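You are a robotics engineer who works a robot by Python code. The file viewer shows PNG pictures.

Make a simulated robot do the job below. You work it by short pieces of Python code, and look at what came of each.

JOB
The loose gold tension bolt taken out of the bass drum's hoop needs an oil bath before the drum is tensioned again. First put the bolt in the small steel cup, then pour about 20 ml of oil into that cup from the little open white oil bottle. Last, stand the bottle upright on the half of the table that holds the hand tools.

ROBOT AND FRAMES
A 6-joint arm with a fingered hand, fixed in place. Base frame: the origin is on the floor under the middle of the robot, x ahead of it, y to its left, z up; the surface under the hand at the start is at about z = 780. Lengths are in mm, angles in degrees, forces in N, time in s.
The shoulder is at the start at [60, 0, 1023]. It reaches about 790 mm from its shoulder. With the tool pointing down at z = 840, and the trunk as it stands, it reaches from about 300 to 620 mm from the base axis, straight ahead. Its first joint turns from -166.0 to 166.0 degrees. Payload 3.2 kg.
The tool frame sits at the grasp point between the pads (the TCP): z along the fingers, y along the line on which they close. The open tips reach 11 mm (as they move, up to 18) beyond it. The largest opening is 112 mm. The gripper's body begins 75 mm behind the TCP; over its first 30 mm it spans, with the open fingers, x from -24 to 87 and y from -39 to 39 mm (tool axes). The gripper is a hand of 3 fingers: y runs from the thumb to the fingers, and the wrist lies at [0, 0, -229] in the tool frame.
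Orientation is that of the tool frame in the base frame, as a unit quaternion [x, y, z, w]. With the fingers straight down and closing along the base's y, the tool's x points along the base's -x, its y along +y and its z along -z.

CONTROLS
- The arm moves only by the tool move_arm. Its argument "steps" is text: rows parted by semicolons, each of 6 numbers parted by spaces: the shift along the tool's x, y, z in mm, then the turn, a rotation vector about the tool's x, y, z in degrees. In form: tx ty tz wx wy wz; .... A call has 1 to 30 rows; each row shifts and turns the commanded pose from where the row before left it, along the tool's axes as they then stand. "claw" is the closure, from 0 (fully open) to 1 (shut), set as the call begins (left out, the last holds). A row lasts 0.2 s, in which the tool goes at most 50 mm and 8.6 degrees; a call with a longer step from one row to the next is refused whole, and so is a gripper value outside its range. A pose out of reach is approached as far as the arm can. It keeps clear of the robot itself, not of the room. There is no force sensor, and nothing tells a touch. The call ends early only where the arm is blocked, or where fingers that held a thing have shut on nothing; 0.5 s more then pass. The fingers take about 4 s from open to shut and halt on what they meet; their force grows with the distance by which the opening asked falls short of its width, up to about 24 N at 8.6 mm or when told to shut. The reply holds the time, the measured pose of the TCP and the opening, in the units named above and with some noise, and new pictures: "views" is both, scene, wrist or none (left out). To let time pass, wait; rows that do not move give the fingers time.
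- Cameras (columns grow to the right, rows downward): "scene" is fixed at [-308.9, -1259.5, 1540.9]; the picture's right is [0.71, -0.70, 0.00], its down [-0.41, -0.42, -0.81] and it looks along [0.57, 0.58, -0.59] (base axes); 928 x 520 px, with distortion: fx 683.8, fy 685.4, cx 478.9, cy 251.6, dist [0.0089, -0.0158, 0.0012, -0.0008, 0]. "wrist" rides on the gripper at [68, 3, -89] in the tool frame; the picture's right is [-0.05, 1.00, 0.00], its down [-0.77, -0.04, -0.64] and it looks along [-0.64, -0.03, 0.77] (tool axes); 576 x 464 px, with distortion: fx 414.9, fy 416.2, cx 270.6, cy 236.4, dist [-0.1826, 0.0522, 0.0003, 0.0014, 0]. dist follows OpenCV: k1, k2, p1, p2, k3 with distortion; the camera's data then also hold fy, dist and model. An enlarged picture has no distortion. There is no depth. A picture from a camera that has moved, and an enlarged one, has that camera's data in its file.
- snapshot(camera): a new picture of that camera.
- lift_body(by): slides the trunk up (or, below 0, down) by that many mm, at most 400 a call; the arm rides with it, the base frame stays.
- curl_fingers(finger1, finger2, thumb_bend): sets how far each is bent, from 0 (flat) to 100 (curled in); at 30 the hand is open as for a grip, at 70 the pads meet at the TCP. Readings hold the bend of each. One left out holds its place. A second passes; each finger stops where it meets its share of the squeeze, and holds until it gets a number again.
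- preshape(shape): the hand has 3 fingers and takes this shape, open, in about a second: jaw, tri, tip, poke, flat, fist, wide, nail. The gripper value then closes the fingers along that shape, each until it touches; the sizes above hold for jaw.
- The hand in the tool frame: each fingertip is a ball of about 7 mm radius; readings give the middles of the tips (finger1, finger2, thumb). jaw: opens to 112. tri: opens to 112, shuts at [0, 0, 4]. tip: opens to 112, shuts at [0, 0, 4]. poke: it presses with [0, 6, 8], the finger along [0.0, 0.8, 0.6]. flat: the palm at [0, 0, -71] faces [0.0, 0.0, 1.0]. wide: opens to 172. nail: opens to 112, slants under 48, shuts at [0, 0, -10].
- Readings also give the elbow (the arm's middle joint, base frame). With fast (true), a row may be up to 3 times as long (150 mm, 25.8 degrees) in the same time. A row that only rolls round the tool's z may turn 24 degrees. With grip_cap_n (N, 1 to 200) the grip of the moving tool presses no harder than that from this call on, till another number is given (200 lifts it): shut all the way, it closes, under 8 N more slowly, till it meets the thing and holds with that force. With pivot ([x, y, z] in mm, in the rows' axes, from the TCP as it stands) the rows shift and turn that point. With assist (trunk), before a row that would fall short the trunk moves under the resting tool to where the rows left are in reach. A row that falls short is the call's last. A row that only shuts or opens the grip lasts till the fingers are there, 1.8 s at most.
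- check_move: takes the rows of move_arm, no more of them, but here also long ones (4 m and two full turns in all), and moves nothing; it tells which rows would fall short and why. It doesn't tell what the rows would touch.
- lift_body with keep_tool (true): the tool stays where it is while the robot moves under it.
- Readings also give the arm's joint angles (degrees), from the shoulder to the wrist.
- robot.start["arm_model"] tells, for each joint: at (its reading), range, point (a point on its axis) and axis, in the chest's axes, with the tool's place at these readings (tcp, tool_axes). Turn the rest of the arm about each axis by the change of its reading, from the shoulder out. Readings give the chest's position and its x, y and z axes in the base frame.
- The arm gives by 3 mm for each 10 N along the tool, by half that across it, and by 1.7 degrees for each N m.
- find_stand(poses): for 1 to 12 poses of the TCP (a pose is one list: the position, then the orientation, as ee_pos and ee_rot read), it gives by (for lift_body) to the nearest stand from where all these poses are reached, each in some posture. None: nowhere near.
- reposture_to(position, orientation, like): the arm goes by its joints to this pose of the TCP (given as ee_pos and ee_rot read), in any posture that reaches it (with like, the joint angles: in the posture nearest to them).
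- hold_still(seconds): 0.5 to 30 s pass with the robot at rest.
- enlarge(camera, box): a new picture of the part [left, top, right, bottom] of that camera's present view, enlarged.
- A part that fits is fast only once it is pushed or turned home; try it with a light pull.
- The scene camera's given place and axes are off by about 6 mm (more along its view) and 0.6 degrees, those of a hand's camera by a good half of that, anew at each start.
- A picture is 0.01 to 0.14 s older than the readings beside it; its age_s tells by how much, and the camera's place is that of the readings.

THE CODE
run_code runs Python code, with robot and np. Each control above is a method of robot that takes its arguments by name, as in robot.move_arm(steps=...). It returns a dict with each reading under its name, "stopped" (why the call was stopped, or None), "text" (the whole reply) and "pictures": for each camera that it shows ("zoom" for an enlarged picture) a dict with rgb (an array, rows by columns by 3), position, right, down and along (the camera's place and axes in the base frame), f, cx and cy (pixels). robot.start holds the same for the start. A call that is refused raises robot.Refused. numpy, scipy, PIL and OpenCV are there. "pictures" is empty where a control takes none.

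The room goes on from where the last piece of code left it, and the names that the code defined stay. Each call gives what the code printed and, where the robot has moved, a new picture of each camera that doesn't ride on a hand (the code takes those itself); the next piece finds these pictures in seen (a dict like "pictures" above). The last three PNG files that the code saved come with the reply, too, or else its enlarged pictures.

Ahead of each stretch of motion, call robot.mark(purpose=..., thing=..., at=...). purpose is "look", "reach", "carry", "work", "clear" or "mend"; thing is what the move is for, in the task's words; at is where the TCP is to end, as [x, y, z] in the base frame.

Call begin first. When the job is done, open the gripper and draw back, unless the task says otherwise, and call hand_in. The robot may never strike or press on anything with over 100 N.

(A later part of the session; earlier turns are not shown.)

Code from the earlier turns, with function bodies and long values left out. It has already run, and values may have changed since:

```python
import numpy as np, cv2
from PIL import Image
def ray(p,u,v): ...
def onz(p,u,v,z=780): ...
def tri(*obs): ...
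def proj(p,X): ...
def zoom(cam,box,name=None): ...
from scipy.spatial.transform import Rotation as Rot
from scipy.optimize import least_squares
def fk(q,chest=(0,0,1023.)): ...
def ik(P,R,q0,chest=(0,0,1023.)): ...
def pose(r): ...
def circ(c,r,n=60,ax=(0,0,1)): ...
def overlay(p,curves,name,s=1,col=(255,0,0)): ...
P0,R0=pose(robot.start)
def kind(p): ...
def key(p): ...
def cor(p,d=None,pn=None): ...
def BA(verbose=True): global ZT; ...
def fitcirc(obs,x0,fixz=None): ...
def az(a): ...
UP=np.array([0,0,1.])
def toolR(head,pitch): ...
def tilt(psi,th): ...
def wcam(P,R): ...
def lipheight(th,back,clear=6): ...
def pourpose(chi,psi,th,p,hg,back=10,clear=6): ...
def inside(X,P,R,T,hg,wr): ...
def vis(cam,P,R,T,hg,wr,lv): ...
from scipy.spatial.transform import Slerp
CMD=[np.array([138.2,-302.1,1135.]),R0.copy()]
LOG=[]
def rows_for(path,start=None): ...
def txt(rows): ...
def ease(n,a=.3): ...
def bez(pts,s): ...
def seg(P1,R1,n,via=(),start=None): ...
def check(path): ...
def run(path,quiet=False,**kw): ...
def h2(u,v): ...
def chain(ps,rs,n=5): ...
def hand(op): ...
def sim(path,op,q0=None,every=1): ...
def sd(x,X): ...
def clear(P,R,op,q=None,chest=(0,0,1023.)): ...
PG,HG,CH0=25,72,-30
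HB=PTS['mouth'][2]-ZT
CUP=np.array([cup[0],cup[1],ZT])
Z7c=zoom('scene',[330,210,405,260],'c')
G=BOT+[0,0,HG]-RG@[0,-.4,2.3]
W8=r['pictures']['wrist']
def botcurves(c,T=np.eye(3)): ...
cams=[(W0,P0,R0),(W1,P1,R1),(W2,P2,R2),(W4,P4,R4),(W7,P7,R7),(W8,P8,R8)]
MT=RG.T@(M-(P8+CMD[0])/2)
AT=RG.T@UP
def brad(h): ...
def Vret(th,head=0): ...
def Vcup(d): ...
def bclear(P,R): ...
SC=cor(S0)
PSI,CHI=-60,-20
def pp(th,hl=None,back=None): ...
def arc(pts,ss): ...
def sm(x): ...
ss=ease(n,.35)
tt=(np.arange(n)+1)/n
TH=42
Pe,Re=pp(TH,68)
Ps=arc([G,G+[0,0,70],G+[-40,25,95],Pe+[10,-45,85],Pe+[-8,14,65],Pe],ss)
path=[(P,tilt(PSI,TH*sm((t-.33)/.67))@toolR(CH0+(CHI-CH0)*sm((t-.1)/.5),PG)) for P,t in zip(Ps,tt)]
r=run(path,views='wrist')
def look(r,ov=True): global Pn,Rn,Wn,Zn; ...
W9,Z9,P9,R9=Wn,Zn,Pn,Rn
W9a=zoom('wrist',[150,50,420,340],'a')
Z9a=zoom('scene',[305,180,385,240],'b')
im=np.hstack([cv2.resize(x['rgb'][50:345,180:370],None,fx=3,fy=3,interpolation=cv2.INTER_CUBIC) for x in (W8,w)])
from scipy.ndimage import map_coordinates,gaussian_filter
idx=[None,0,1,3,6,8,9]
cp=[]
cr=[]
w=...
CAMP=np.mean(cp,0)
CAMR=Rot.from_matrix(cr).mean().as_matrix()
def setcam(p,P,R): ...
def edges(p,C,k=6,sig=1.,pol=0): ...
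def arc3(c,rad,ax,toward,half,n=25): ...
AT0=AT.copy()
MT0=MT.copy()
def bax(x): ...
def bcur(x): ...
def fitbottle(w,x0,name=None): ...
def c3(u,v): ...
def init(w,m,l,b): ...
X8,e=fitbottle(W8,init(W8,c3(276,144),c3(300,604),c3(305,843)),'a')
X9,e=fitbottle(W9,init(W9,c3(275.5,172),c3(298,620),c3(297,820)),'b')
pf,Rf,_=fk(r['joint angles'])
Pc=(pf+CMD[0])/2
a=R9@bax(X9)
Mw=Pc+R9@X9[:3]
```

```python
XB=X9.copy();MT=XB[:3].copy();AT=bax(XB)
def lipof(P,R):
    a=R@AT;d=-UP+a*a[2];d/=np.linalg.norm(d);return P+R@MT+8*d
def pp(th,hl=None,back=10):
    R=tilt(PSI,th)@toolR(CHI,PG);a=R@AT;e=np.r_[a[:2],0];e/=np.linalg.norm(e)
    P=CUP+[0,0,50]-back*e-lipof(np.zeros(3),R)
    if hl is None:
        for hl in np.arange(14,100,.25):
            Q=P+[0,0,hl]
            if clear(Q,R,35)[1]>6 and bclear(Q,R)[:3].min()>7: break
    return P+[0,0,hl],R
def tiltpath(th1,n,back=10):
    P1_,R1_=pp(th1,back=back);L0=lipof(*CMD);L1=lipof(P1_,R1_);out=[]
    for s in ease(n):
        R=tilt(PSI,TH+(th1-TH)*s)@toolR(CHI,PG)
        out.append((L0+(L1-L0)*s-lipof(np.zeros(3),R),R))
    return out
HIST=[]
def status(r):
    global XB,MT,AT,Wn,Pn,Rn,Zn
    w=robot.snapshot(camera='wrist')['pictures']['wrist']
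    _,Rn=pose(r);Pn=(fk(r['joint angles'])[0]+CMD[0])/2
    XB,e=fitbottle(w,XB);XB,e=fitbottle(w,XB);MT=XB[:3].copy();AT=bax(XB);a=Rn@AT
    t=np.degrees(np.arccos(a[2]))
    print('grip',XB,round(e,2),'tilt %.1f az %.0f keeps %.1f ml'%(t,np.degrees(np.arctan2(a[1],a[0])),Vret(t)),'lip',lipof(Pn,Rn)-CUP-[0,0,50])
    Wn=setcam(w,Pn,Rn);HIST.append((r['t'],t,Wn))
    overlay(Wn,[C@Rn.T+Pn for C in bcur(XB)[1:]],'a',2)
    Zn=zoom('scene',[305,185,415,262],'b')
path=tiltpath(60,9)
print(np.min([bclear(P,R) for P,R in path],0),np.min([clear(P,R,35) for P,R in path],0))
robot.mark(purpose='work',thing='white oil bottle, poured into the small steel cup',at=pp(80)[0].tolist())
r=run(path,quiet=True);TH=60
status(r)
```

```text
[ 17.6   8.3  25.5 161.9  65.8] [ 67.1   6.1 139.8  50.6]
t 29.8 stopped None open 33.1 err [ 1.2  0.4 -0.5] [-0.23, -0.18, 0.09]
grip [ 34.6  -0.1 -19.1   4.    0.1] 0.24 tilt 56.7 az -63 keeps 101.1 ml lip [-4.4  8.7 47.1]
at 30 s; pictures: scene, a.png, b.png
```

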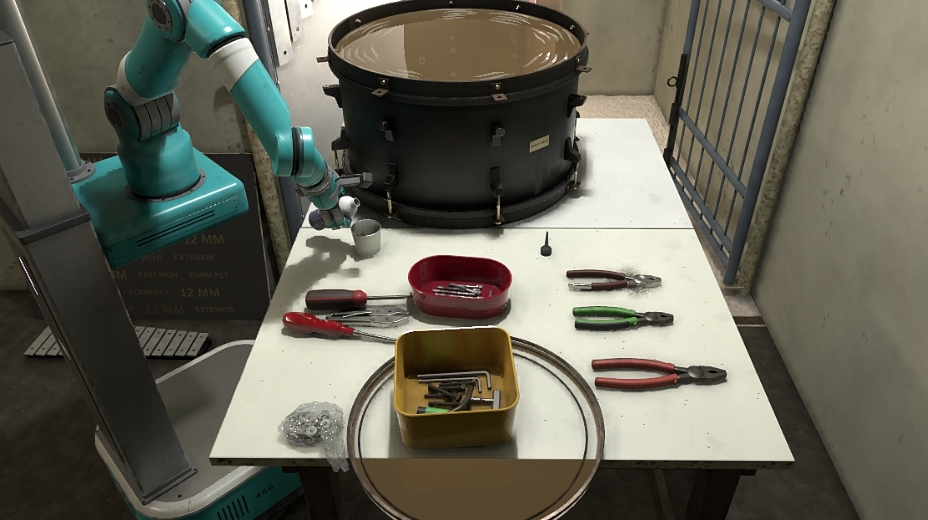

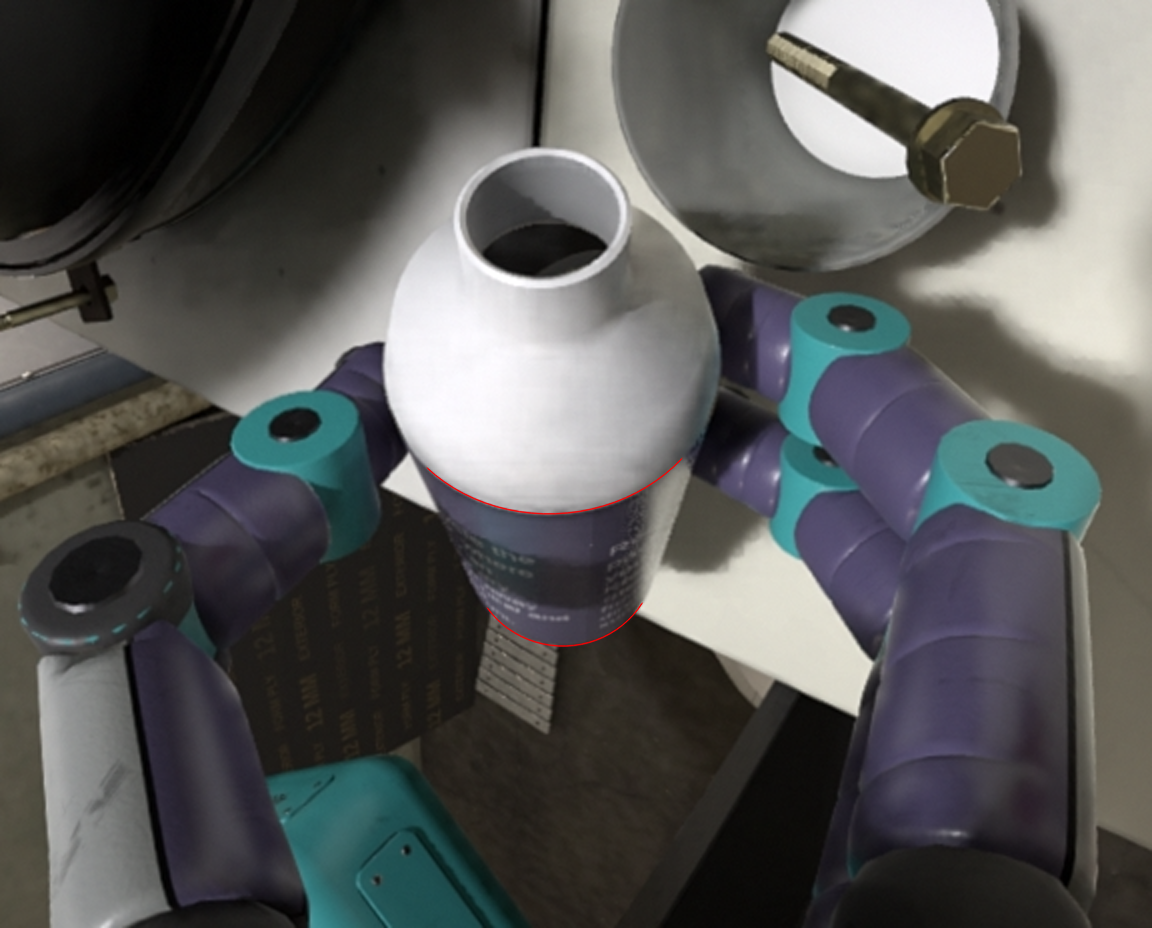

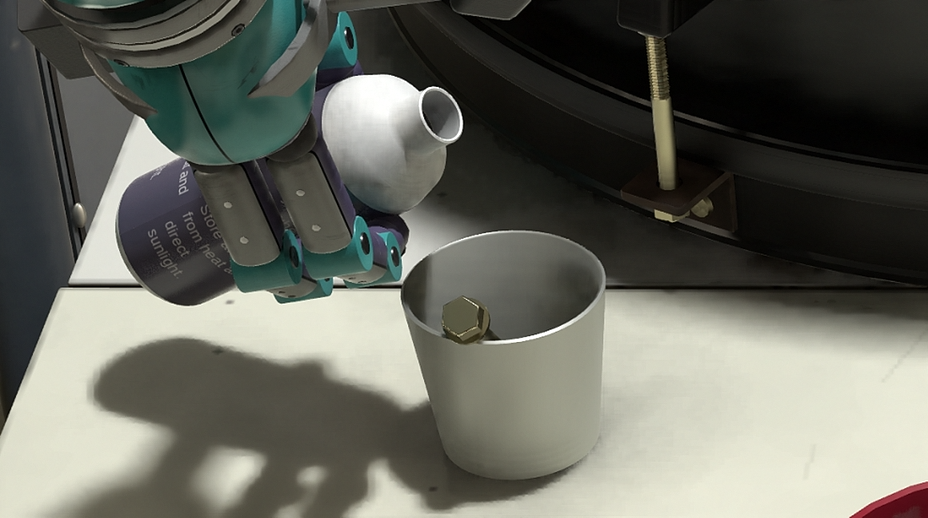

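```python
path=tiltpath(71.5,8)
print(np.min([bclear(P,R) for P,R in path],0),np.min([clear(P,R,35) for P,R in path],0))
r=run(path,quiet=True);TH=71.5
status(r)
Wz=zoom('wrist',[215,55,335,152],'c')
```

```text
[ 17.8   8.8  26.8 159.8  65.9] [ 64.5   5.8 122.   50.1]
t 31.8 stopped None open 33.1 err [-0.4 -1.6  0.2] [0.06, 0.08, -0.03]
grip [ 34.6  -0.1 -19.1   4.1   0.1] 0.12 tilt 68.5 az -63 keeps 92.4 ml lip [-4.8  8.6 39.1]
at 32 s; pictures: scene, a.png, b.png, c.png
```

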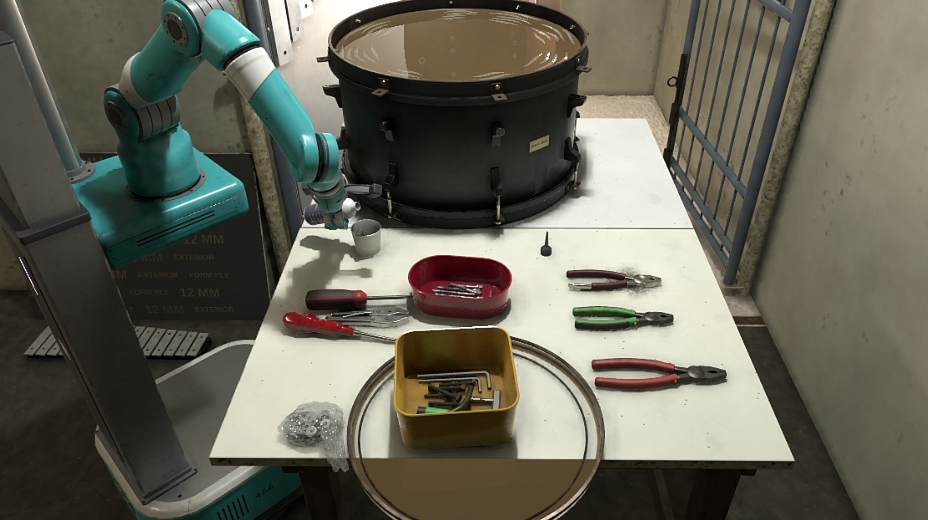

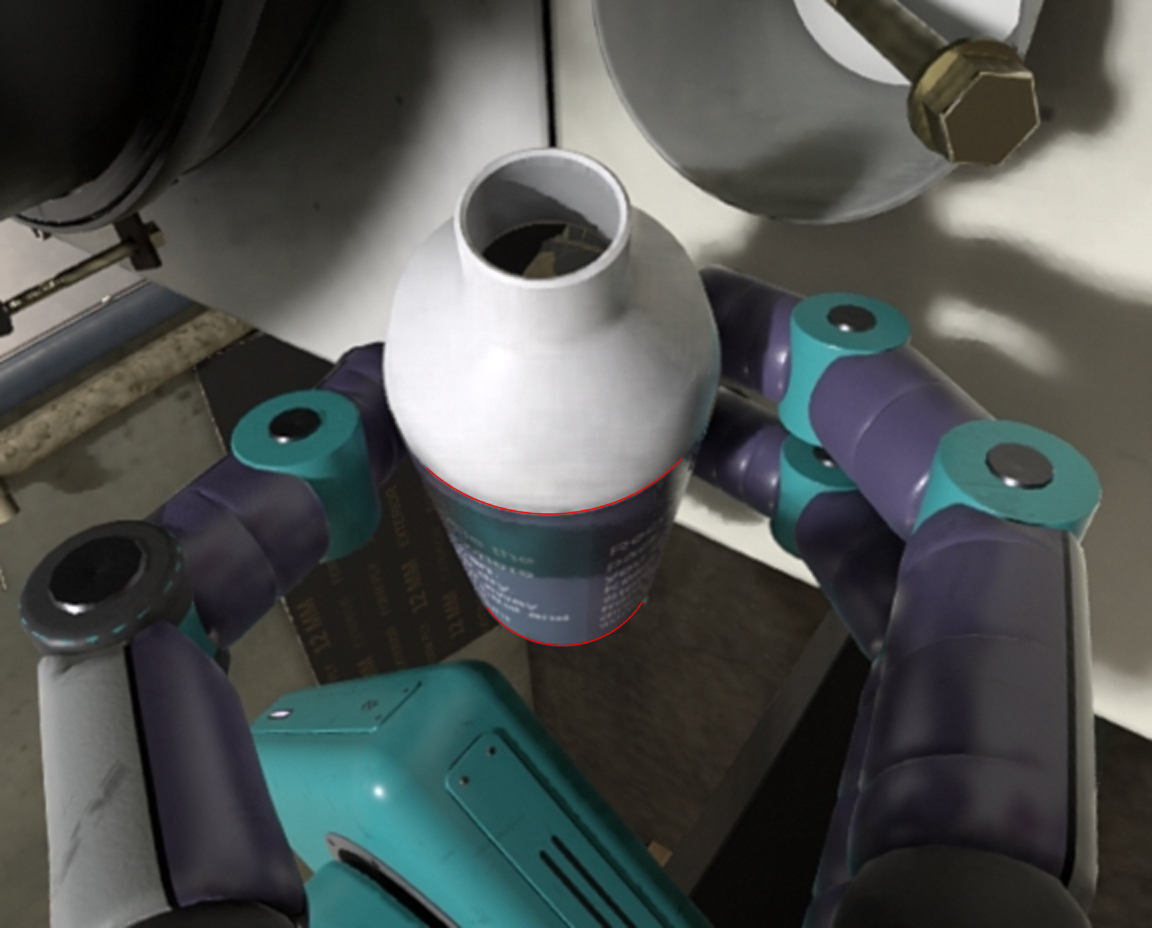

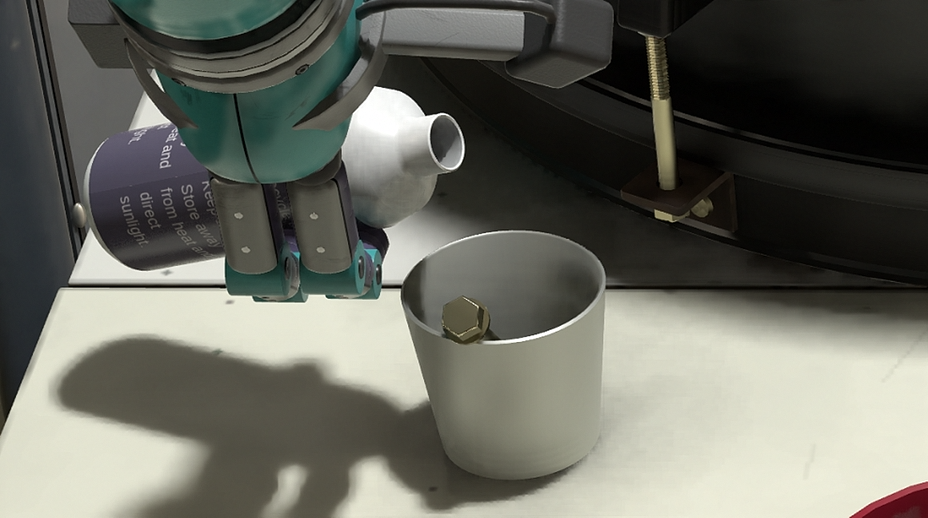

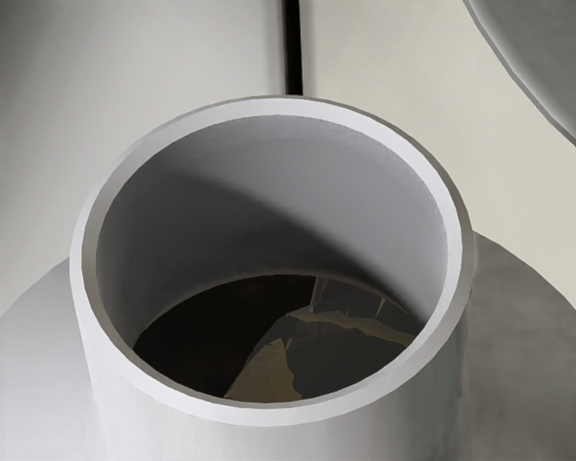

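```python
print(Vret(68.5,-3.7))
Wk=HIST[0][2];Wk9=setcam(W9,Pc,R9)
HT,e=tri((Wk,*h2(981,167)),(Wk9,*h2(926,245)),(cor(Z7c),380,226));print('head top',HT,e)
BT=onz(Wk9,*h2(733,186),783.5);print('bolt tip',BT,np.linalg.norm(HT-BT))
BD=(HT-BT)/np.linalg.norm(HT-BT);HEAD=HT-3.5*BD
_inside=inside
def inside(X,P,R,T,hg,wr):
    s=(X-BT)@BD;d=np.linalg.norm(X-BT-np.outer(s,BD),axis=1)
    return _inside(X,P,R,T,hg,wr)|((s>0)&(s<70)&(d<np.where(s>62,6.5,3)))
q0=np.array(r['joint angles'])
for PSI,CHI in ((-60,-20),(-60,-14),(-60,-8),(-60,-2),(-66,-14)):
 for back in (10,6):
  print(PSI,CHI,back)
  for th in (78,83,87,91):
    P,R=pp(th,back=back);q,e=ik(P,R,q0);T=tilt(PSI,th)
    print('  ',th,round(np.degrees(np.arccos((R@AT)[2])),1),lipof(P,R)-CUP-[0,0,50],q[[4,5]],clear(P,R,35,q)[[0,1,3]],bclear(P,R)[:2],[vis(wcam(P,R),P,R,T,HG+1.5,True,l) for l in (2,8,13,17)],vis(SC,P,R,T,HG,False,20))
PSI,CHI=-60,-20
```

```text
85.32407053744606
head top [ 248.7 -370.   837.7] [0.8011638070570797, 0.6190463053789381, 0.240792616768483]
bolt tip [ 287.1 -342.3  783.5] 71.98275137882159
-60 -20 10
   78 74.9 [-4.6  8.9 33. ] [ 3.8 89.2] [60.6  6.  46.4] [15.2 14.5] [30, 50, 60, 70] 30
   83 79.9 [-4.6  8.9 25.5] [-0.3 95.3] [57.5  6.  41.1] [10.3 15.4] [10, 20, 50, 50] 30
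   87 83.9 [-4.6  8.9 20. ] [ -3.6 100.7] [55.   7.1 37.5] [ 7.1 16.5] [0, 20, 40, 50] 30
   91 87.9 [-4.6  8.9 18.2] [ -7.3 106.9] [52.6  8.3 37.8] [ 7.1 17.3] [0, 0, 20, 20] 30
-60 -20 6
   78 74.9 [-2.7  5.3 37.2] [ 3.1 90.5] [58.1  6.  50.7] [18.3 11.7] [50, 70, 90, 80] 30
   83 79.9 [-2.7  5.3 33. ] [-1.2 97.3] [55.1  6.  48.6] [16.7 12.9] [20, 30, 60, 60] 30
   87 83.9 [-2.7  5.3 29. ] [ -4.7 102.9] [52.8  6.  46.5] [14.5 13.7] [0, 20, 40, 50] 30
   91 87.9 [-2.7  5.3 24.5] [ -8.2 108.8] [50.5  6.1 44.1] [11.8 14.2] [0, 0, 20, 40] 30
-60 -14 10
   78 75.2 [-4.5  8.9 39.2] [ 3.8 95.6] [64.8  6.  50. ] [21.4 13.7] [50, 60, 60, 70] 30
   83 80.2 [-4.5  8.9 33.7] [ -0.3 101.7] [61.9  6.  46.6] [18.3 14.5] [10, 30, 50, 50] 30
   87 84.2 [-4.5  8.9 26.8] [ -3.4 106.5] [59.4  6.  41.5] [13.5 15.2] [0, 20, 40, 40] 30
   91 88.2 [-4.5  8.9 18. ] [ -6.4 111.5] [57.   7.1 34.8] [ 7.1 16.4] [0, 40, 30, 20] 30
-60 -14 6
   78 75.2 [-2.7  5.4 42.5] [ 3.2 96.9] [62.3  6.1 53.2] [23.5 11. ] [50, 70, 70, 70] 30
   83 80.2 [-2.7  5.4 38.5] [ -1.  103.2] [59.7  6.  51.4] [22.3 12.3] [30, 40, 50, 60] 30
   87 84.2 [-2.7  5.3 35. ] [ -4.3 108.6] [57.3  6.1 49.8] [20.6 13. ] [30, 30, 40, 50] 30
   91 88.2 [-2.7  5.3 30.7] [ -7.8 114.2] [55.   6.1 47.5] [18.2 13.6] [0, 10, 20, 40] 30
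-60 -8 10
   78 75.6 [-4.5  8.9 44.2] [  3.2 102.3] [67.6  6.  52.6] [26.4 12.6] [40, 50, 70, 60] 30
   83 80.6 [-4.5  8.9 39.8] [ -0.7 108.2] [65.5  6.  50.2] [24.3 13.8] [10, 30, 40, 50] 30
   87 84.6 [-4.5  8.9 35.2] [ -3.8 113. ] [63.7  6.  47.6] [21.7 14.4] [30, 10, 30, 40] 30
   91 88.5 [-4.5  8.9 28.5] [ -6.9 118. ] [61.6  6.  42.8] [17.2 15. ] [0, 30, 10, 30] 30
-60 -8 6
   78 75.6 [-2.7  5.4 46.5] [  2.7 103.4] [65.   6.1 54.8] [27.6 10.1] [40, 70, 70, 80] 30
   83 80.6 [-2.7  5.4 43. ] [ -1.2 109.5] [63.   6.1 53.5] [26.9 11.3] [20, 40, 50, 60] 30
   87 84.6 [-2.7  5.4 39.8] [ -4.5 114.6] [61.4  6.1 52.1] [25.5 12.2] [40, 20, 40, 40] 30
   91 88.5 [-2.7  5.4 36. ] [ -7.8 120. ] [59.5  6.  50.3] [23.5 12.9] [0, 30, 30, 30] 30
-60 -2 10
   78 75.9 [-4.4  9.  48. ] [  2.1 109.2] [70.3  6.1 54.3] [30.2 11.1] [40, 60, 60, 70] 30
   83 80.9 [-4.4  9.  44. ] [ -1.6 114.8] [68.3  6.1 52.4] [28.7 12.3] [0, 30, 40, 50] 30
   87 84.9 [-4.5  9.  40.2] [ -4.6 119.5] [66.5  6.1 50.5] [26.7 13.2] [0, 10, 20, 30] 30
   91 88.9 [-4.5  9.  35.5] [ -7.7 124.4] [64.6  6.1 47.7] [24.  14.1] [10, 20, 0, 30] 30
-60 -2 6
   78 75.9 [-2.7  5.4 49.5] [  1.7 110.2] [67.8  6.  55.8] [30.7  8.6] [20, 70, 70, 80] 30
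   83 80.9 [-2.7  5.4 46.5] [ -2.1 116.1] [65.8  6.1 54.9] [30.6 10. ] [0, 40, 50, 50] 30
   87 84.9 [-2.7  5.4 43.5] [ -5.2 121. ] [64.1  6.1 53.7] [29.4 10.8] [20, 10, 30, 40] 30
   91 88.9 [-2.7  5.4 40. ] [ -8.5 126.1] [62.3  6.  52.2] [27.7 11.7] [20, 10, 10, 30] 30
-66 -14 10
   78 75.6 [-3.5  9.4 44.2] [ 9.5 96.3] [61.7  6.  52.6] [26.4 14.9] [40, 50, 70, 70] 30
   83 80.6 [-3.5  9.4 39.8] [  5.8 101.9] [59.9  6.  50.2] [24.3 16.1] [0, 20, 40, 40] 30
   87 84.6 [-3.5  9.4 35.2] [  3.  106.5] [58.3  6.  47.6] [21.7 16.7] [10, 0, 20, 30] 30
   91 88.5 [-3.5  9.4 28.5] [  0.2 111. ] [56.7  6.  42.8] [17.3 17.4] [0, 0, 0, 20] 30
-66 -14 6
   78 75.6 [-2.1  5.6 46.5] [ 9.  97.3] [59.4  6.1 54.8] [27.6 12.3] [50, 60, 60, 80] 30
   83 80.6 [-2.1  5.6 43. ] [  5.3 103.1] [57.7  6.1 53.5] [26.9 13.6] [0, 30, 50, 50] 30
   87 84.6 [-2.1  5.6 39.8] [  2.3 107.9] [56.2  6.1 52.1] [25.6 14.6] [10, 10, 30, 40] 30
   91 88.5 [-2.1  5.6 36. ] [ -0.6 112.9] [54.6  6.  50.3] [23.6 15.2] [0, 10, 10, 30] 30
at 32 s; pictures: none, as the robot has not moved
```

```python
path=tiltpath(79.5,7,back=7)
print(np.min([bclear(P,R) for P,R in path],0),np.min([clear(P,R,35) for P,R in path],0))
r=run(path,quiet=True);TH=79.5
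status(r)
Wz=zoom('wrist',[215,55,335,152],'c')
```

```text
[ 17.3  12.8  38.1 156.   65. ] [ 57.8   6.1 106.   49.3]
t 34.0 stopped None open 33.1 err [ 0.9 -1.3 -0.1] [-0.1, -0.09, 0.07]
grip [ 34.6  -0.1 -19.1   4.1   0.1] 0.16 tilt 76.3 az -63 keeps 78.5 ml lip [-2.7  6.  35.3]
at 35 s; pictures: scene, a.png, b.png, c.png
```

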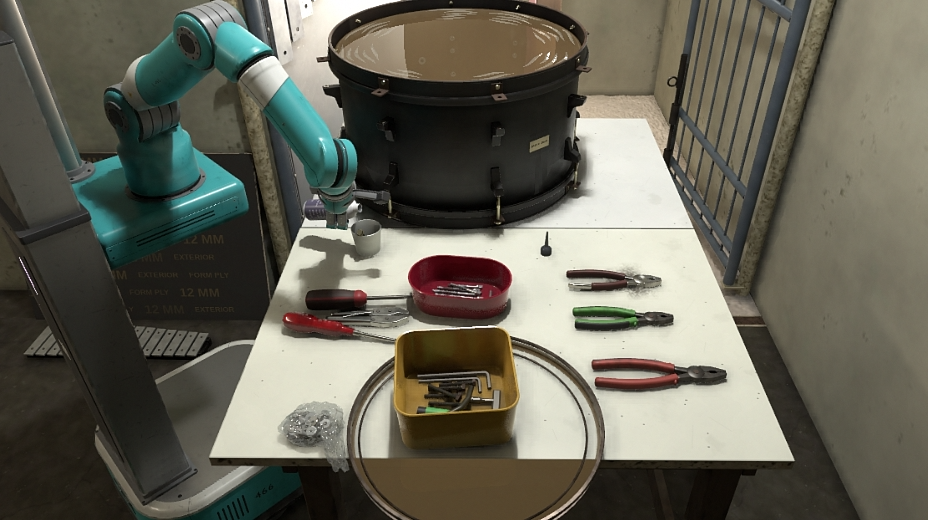

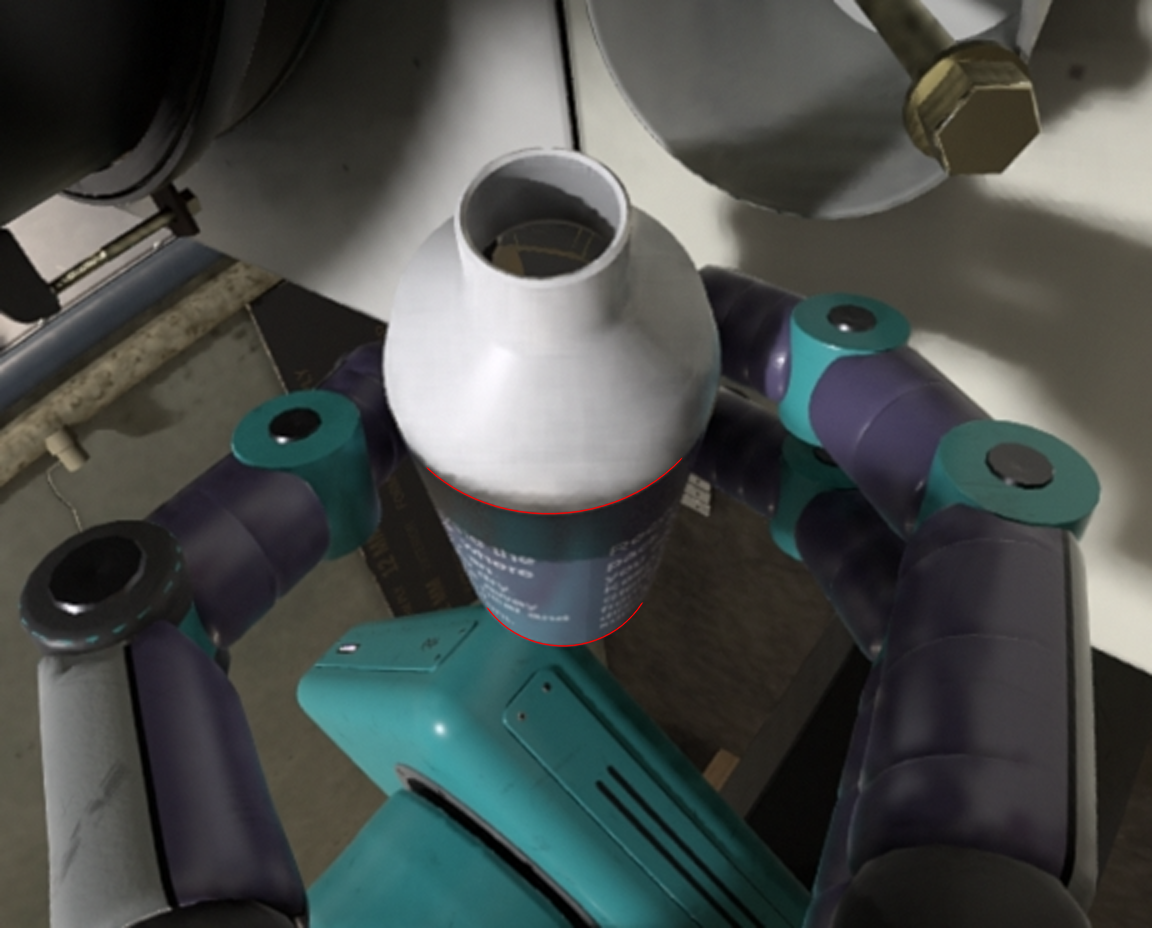

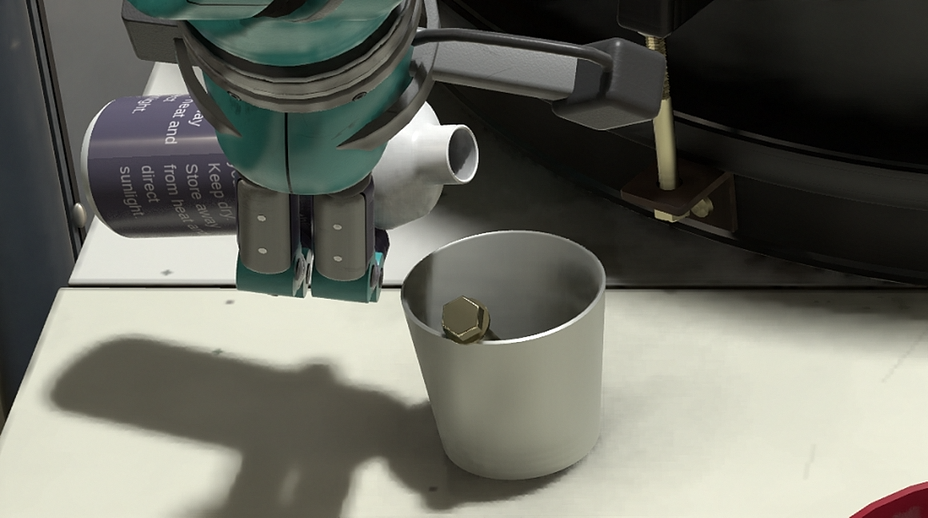

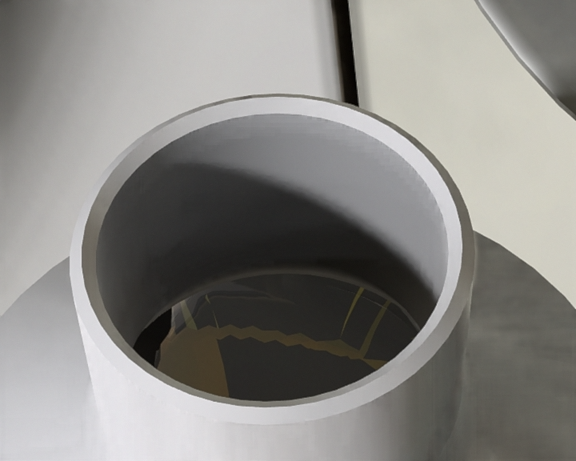

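```python
print(Vret(76.3,-2.7))
def tiltpath(th1,n,back=7,hl=None):
    P1_,R1_=pp(th1,hl,back=back);L0=lipof(*CMD);L1=lipof(P1_,R1_);out=[]
    for s in ease(n):
        R=tilt(PSI,TH+(th1-TH)*s)@toolR(CHI,PG)
        out.append((L0+(L1-L0)*s-lipof(np.zeros(3),R),R))
    return out
Wempty=Wn
path=tiltpath(84.5,5,back=7,hl=33)
print(np.min([bclear(P,R) for P,R in path],0),np.min([clear(P,R,35) for P,R in path],0))
r=run(path,quiet=True,views='both');TH=84.5
first=r['pictures']
status(r)
Wz=zoom('wrist',[220,0,540,160],'c')
```

```text
70.09367136145094
[ 17.3  13.   48.6 155.3  64.9] [54.9  6.3 97.3 49.3]
t 35.8 stopped None open 33.1 err [-1.   1.4  0. ] [-0.17, 0.35, 0.04]
grip [ 34.6  -0.1 -19.    3.9   0.1] 0.21 tilt 81.6 az -63 keeps 60.3 ml lip [-3.2  6.5 32.8]
at 36 s; pictures: scene, a.png, b.png, c.png
```

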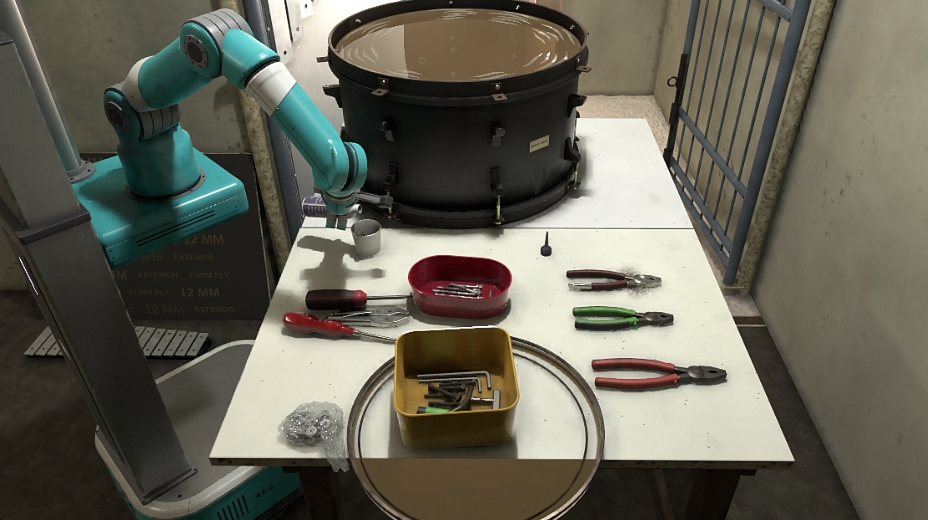

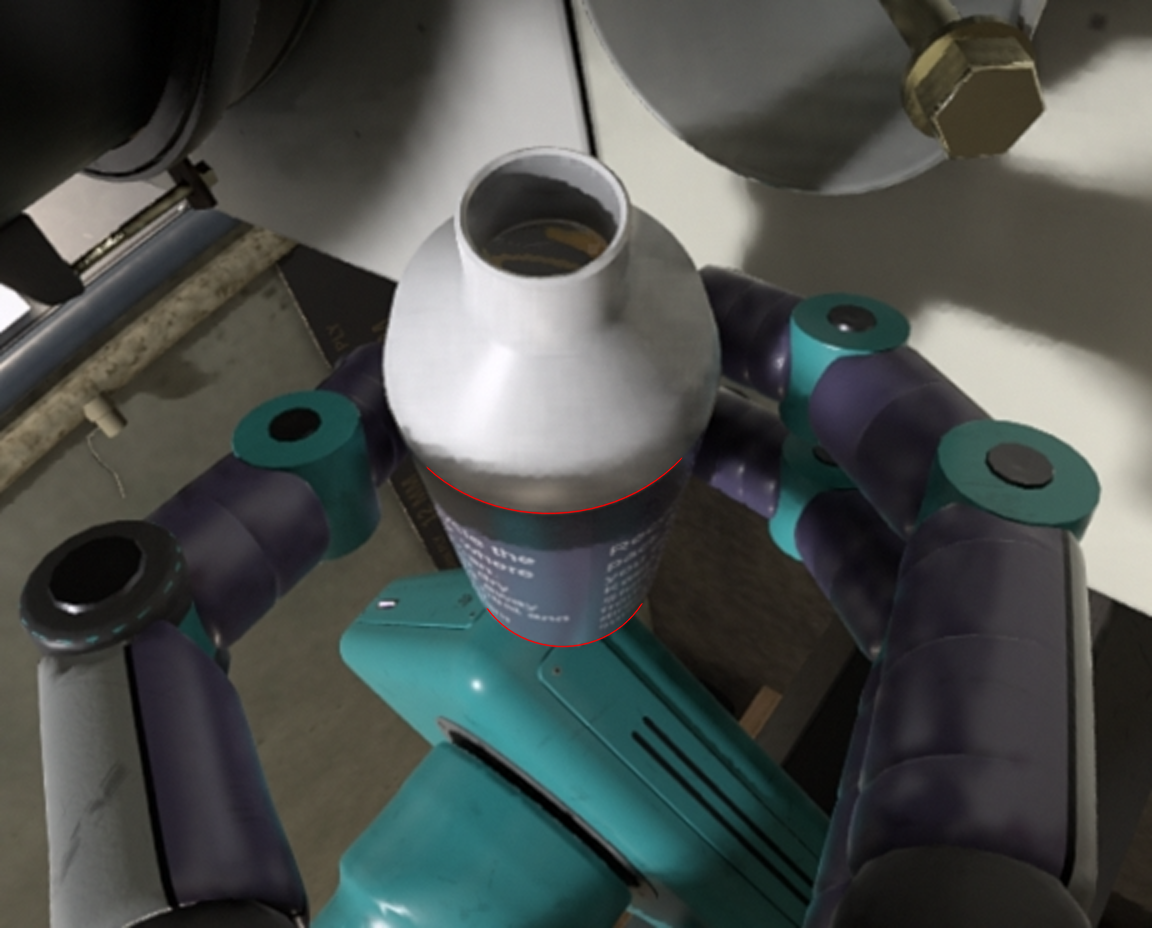

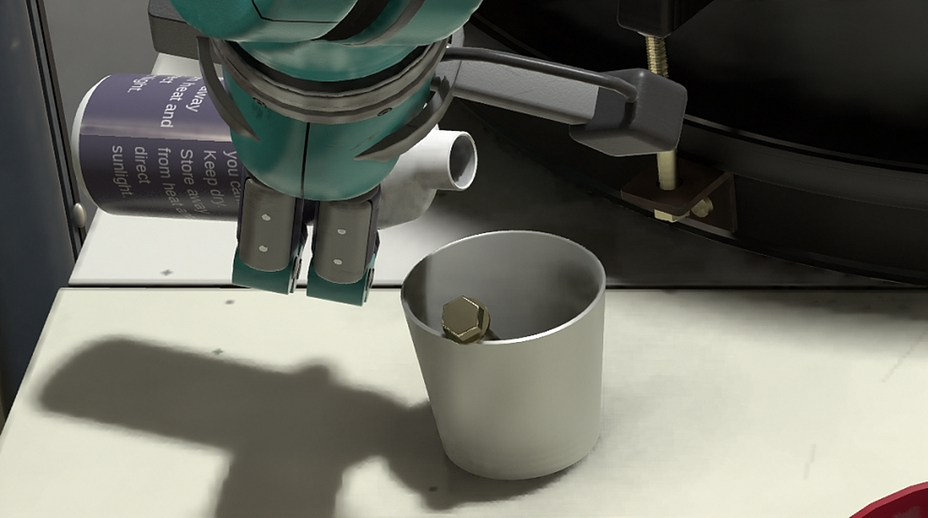

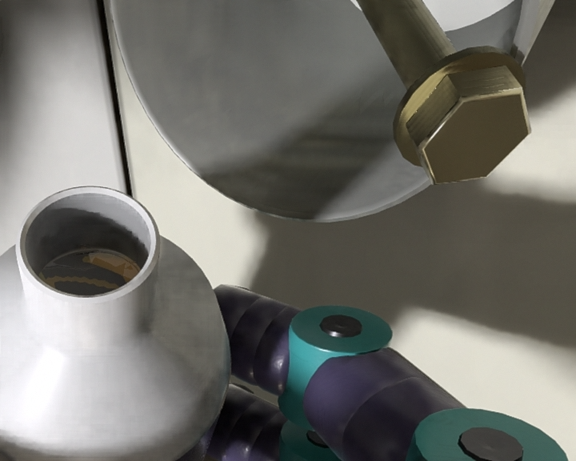

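```python
Wz_empty=Wz
Wz=zoom('wrist',[215,55,335,152]);Image.fromarray(cv2.resize((255*(Wz['rgb']/255.)**.6).astype(np.uint8),None,fx=1.6,fy=1.6,interpolation=cv2.INTER_CUBIC)).save('a.png')
Zz=zoom('scene',[335,198,400,240],'b')
```

```text
at 36 s; pictures: a.png, b.png
```

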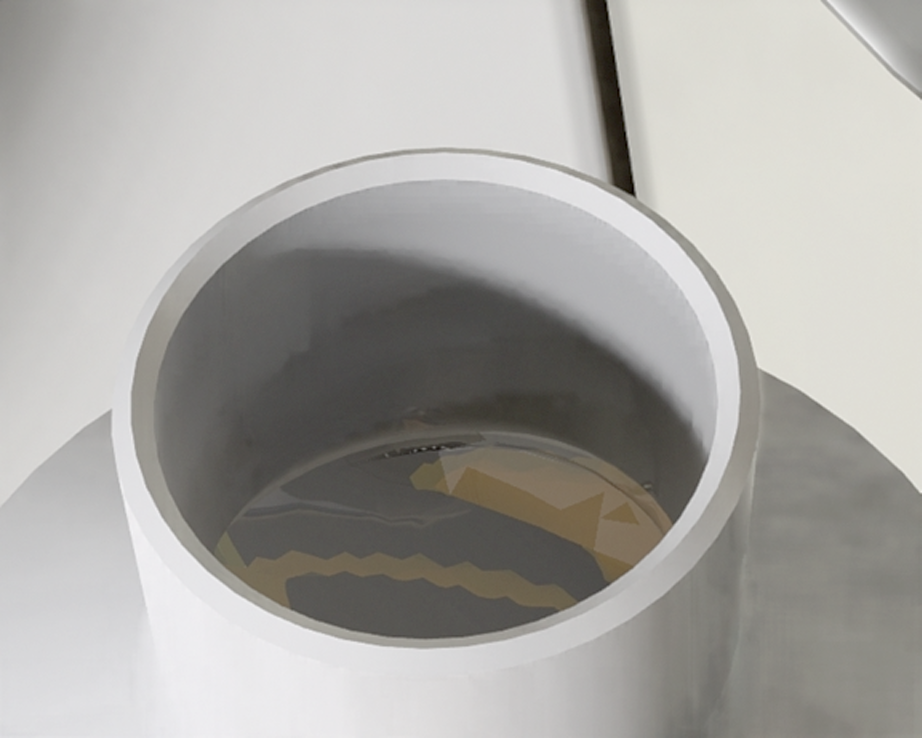

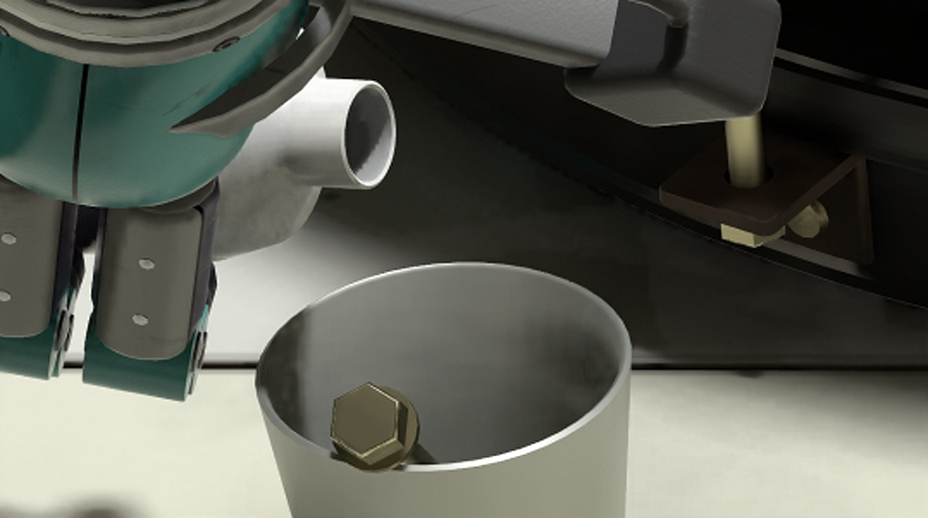

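```python
def vis2(cam,lv,wr=True):
    C=circ(CUP+[0,0,lv],20+lv*.14,181)[:-1];o=cam['position'];uv=proj(cam,C)
    d=o-C;d/=np.linalg.norm(d,axis=1)[:,None]
    x=C+d*((ZT+50-C[:,2])/d[:,2])[:,None]
    ok=np.linalg.norm(x[:,:2]-CUP[:2],axis=1)<26.7
    if wr: ok&=(uv[:,1]>3)&(uv[:,0]<573)
    X=C[:,None]+d[:,None]*np.arange(0,100,1.5)[None,:,None]
    s=(X-BT)@BD;dd=np.linalg.norm(X-BT-s[...,None]*BD,axis=-1)
    ok&=~((s>0)&(s<72)&(dd<np.where(s>64,6.5,3))).any(1)
    return ok
def pp(th,hl=None,back=10,side=0,chi=None):
    R=tilt(PSI,th)@toolR(CHI if chi is None else chi,PG);a=R@AT;e=np.r_[a[:2],0];e/=np.linalg.norm(e)
    P=CUP+[0,0,50]-back*e+side*np.cross(UP,e)-lipof(np.zeros(3),R)
    if hl is None:
        for hl in np.arange(14,100,.5):
            Q=P+[0,0,hl]
            if clear(Q,R,35)[1]>6 and bclear(Q,R)[:3].min()>7: break
    return P+[0,0,hl],R
print('scene',[(l,2*int(vis2(SC,l,False).sum())) for l in (14,15,16,17,18,19,20)])
for chi in (-20,-12,-4):
 for back in (7,2):
  for side in (0,6):
   for hl in (33,42):
    s=''
    for th in (90,93,96):
        P,R=pp(th,hl,back,side,chi)
        s+=' | %.0f %s c%.0f'%(np.degrees(np.arccos((R@AT)[2])),[2*int(vis2(wcam(P,R),l).sum()) for l in (6,10,13,16)],clear(P,R,35)[1])
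    print(chi,back,side,hl,s)
```

```text
scene [(14, 0), (15, 0), (16, 0), (17, 12), (18, 24), (19, 32), (20, 40)]
-20 7 0 33  | 87 [0, 0, 0, 0] c11 | 90 [0, 0, 0, 0] c12 | 93 [0, 0, 0, 0] c14
-20 7 0 42  | 87 [0, 0, 0, 0] c17 | 90 [0, 0, 0, 0] c18 | 93 [0, 0, 0, 0] c20
-20 7 6 33  | 87 [0, 0, 0, 18] c8 | 90 [0, 0, 0, 0] c9 | 93 [0, 0, 0, 0] c11
-20 7 6 42  | 87 [0, 0, 0, 0] c15 | 90 [0, 0, 0, 0] c16 | 93 [0, 0, 0, 0] c18
-20 2 0 33  | 87 [0, 0, 16, 36] c8 | 90 [0, 0, 0, 0] c9 | 93 [0, 0, 0, 0] c11
-20 2 0 42  | 87 [0, 0, 0, 0] c15 | 90 [0, 0, 0, 0] c16 | 93 [0, 0, 0, 0] c18
-20 2 6 33  | 87 [12, 26, 46, 60] c5 | 90 [0, 0, 10, 32] c7 | 93 [0, 0, 0, 0] c8
-20 2 6 42  | 87 [0, 0, 0, 24] c13 | 90 [0, 0, 0, 0] c14 | 93 [0, 0, 0, 0] c16
-12 7 0 33  | 87 [0, 26, 22, 26] c6 | 90 [0, 0, 0, 10] c8 | 93 [0, 0, 0, 0] c10
-12 7 0 42  | 87 [0, 0, 0, 0] c12 | 90 [0, 0, 0, 0] c14 | 93 [0, 0, 0, 0] c16
-12 7 6 33  | 87 [34, 32, 46, 52] c4 | 90 [0, 22, 26, 36] c6 | 93 [0, 0, 0, 16] c7
-12 7 6 42  | 87 [0, 12, 18, 26] c10 | 90 [0, 0, 0, 0] c12 | 93 [0, 0, 0, 0] c14
-12 2 0 33  | 87 [38, 32, 42, 48] c3 | 90 [0, 34, 30, 38] c5 | 93 [0, 0, 6, 28] c7
-12 2 0 42  | 87 [0, 30, 30, 36] c10 | 90 [0, 0, 0, 12] c12 | 93 [0, 0, 0, 0] c14
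-12 2 6 33  | 87 [44, 52, 62, 72] c1 | 90 [44, 38, 48, 58] c2 | 93 [0, 36, 36, 40] c4
-12 2 6 42  | 87 [30, 36, 46, 56] c8 | 90 [0, 24, 22, 36] c10 | 93 [0, 0, 0, 12] c12
-4 7 0 33  | 88 [34, 30, 32, 32] c3 | 91 [30, 30, 28, 28] c5 | 94 [0, 16, 28, 26] c6
-4 7 0 42  | 88 [16, 2, 10, 22] c8 | 91 [0, 10, 0, 4] c10 | 94 [0, 0, 0, 0] c12
-4 7 6 33  | 88 [18, 28, 40, 44] c0 | 91 [16, 14, 24, 36] c2 | 94 [8, 10, 8, 16] c4
-4 7 6 42  | 88 [0, 14, 26, 36] c7 | 91 [0, 0, 8, 20] c9 | 94 [0, 0, 0, 4] c11
-4 2 0 33  | 88 [36, 34, 46, 56] c-1 | 91 [36, 32, 32, 44] c1 | 94 [22, 30, 28, 28] c3
-4 2 0 42  | 88 [30, 30, 42, 40] c6 | 91 [26, 22, 20, 32] c8 | 94 [0, 14, 16, 14] c10
-4 2 6 33  | 88 [32, 46, 60, 70] c-3 | 91 [30, 30, 42, 54] c-1 | 94 [26, 22, 26, 38] c1
-4 2 6 42  | 88 [12, 30, 42, 48] c5 | 91 [6, 8, 20, 32] c7 | 94 [2, 0, 0, 16] c9
at 36 s; pictures: none, as the robot has not moved
```

```python
def tiltto(P1_,R1_,n):
    L0=lipof(*CMD);L1=lipof(P1_,R1_);sl=Slerp([0,1],Rot.from_matrix([CMD[1],R1_]));out=[]
    for s in ease(n):
        R=sl(s).as_matrix();out.append((L0+(L1-L0)*s-lipof(np.zeros(3),R),R))
    return out
CHI=-10;TH=88
path=tiltto(*pp(TH,None,3,3),5)
print(np.min([bclear(P,R) for P,R in path],0),np.min([clear(P,R,35) for P,R in path],0))
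r=run(path,quiet=True)
status(r)
Wz=zoom('wrist',[290,5,530,198],'c')
```

```text
[ 18.8  10.5  57.  154.8  60.3] [54.9  6.2 89.1 50. ]
t 37.7 stopped None open 33.1 err [-1.1 -0.5 -0. ] [0.0, 0.36, -0.15]
grip [ 34.8  -0.1 -18.9   3.7   0.1] 0.18 tilt 85.8 az -63 keeps 43.6 ml lip [ 1.6  4.2 40.9]
at 40 s; pictures: scene, a.png, b.png, c.png
```

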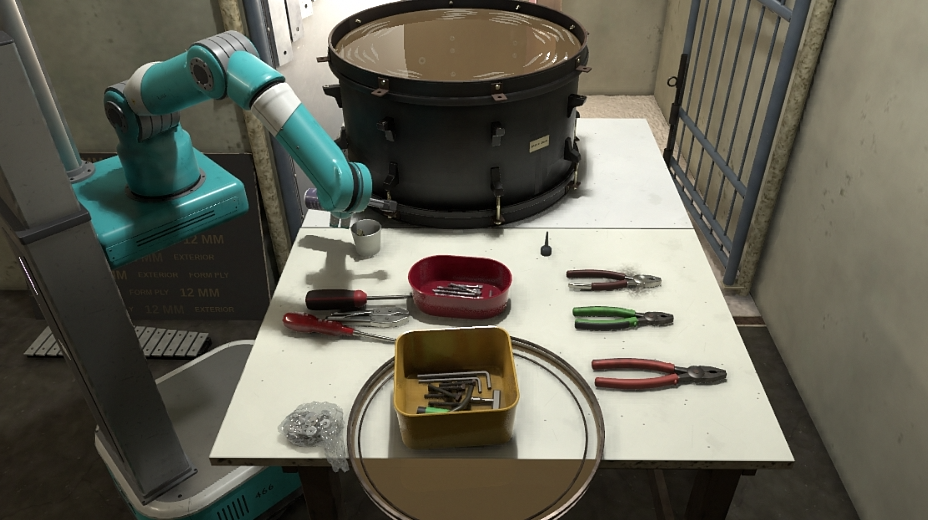

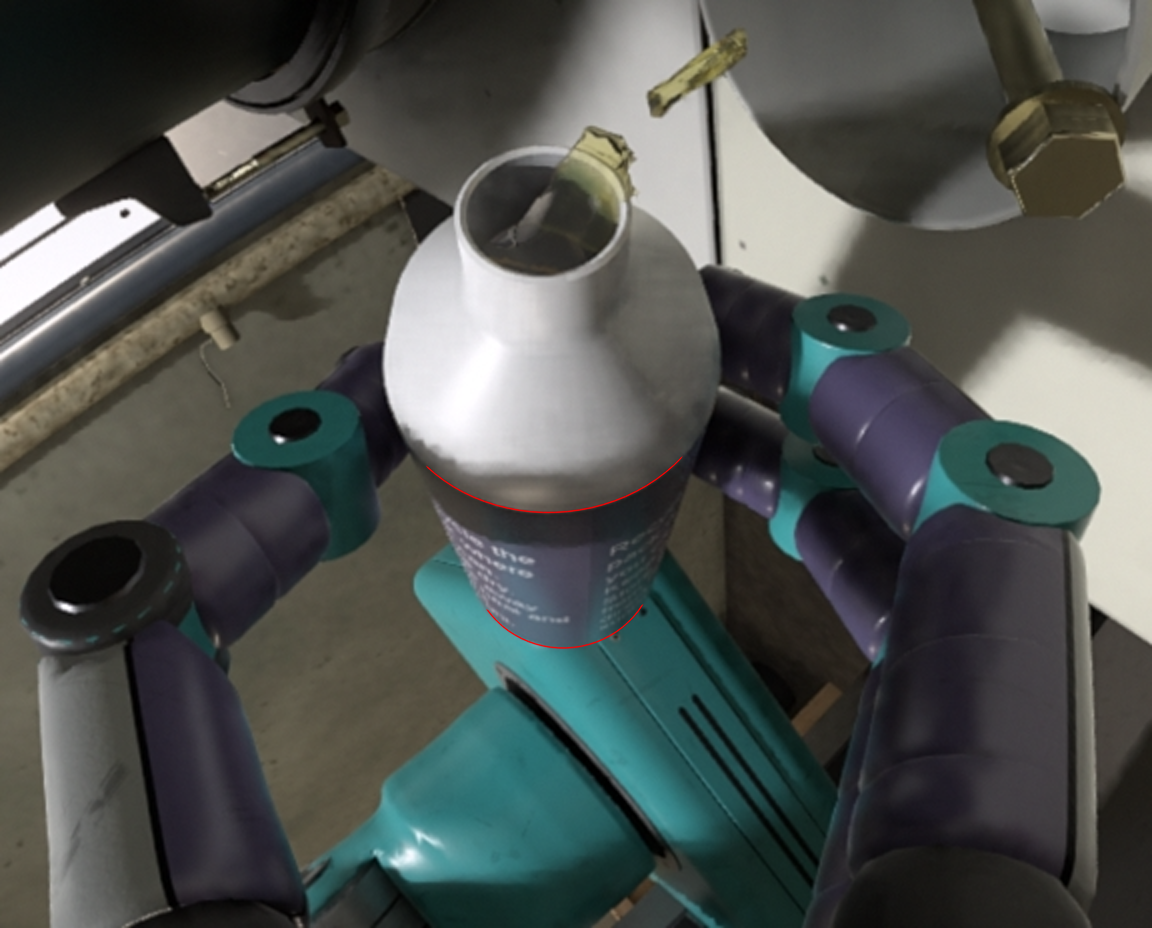

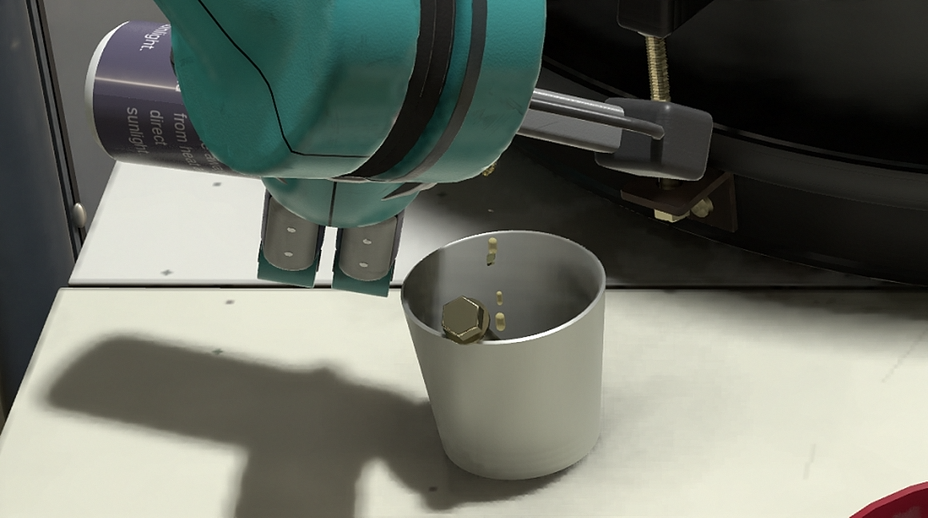

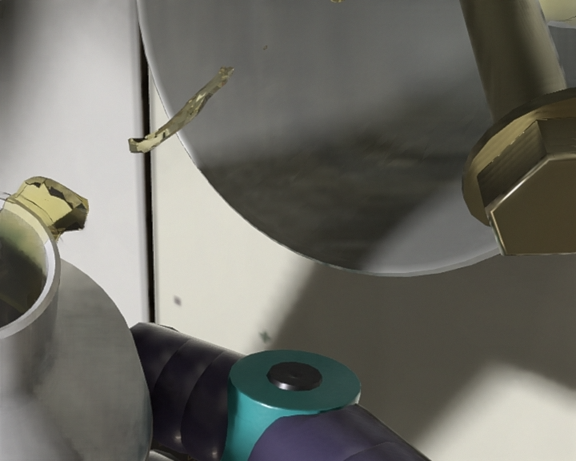

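```python
ZF=ZT+2.3
def lev(d): return circ([CUP[0],CUP[1],ZF+d],20.2+d*6.7/47.7,181)
def showlevel(name='a',box=[440,0,576,109]):
    global Wl
    Wl=setcam(zoom('wrist',box),Pn,Rn)
    Image.fromarray(cv2.resize(Wl['rgb'],None,fx=1.5,fy=1.5,interpolation=cv2.INTER_CUBIC)).save('t1.png')
    overlay(Wl,[lev(d) for d in (0,5,10,14.5)]+[circ(CUP+[0,0,50],28,181)],'t2',1.5)
    im=np.hstack([np.array(Image.open('t1.png')),np.array(Image.open('t2.png'))])
    import os;os.remove('t1.png');os.remove('t2.png')
    Image.fromarray(im).save(name+'.png')
showlevel()
w=setcam(robot.snapshot(camera='wrist')['pictures']['wrist'],Pn,Rn)
overlay(w,[circ(CUP+[0,0,50],28,181)],'b',2)
Zn=zoom('scene',[330,210,405,260],'c')
```

```text
at 46 s; pictures: a.png, b.png, c.png
```

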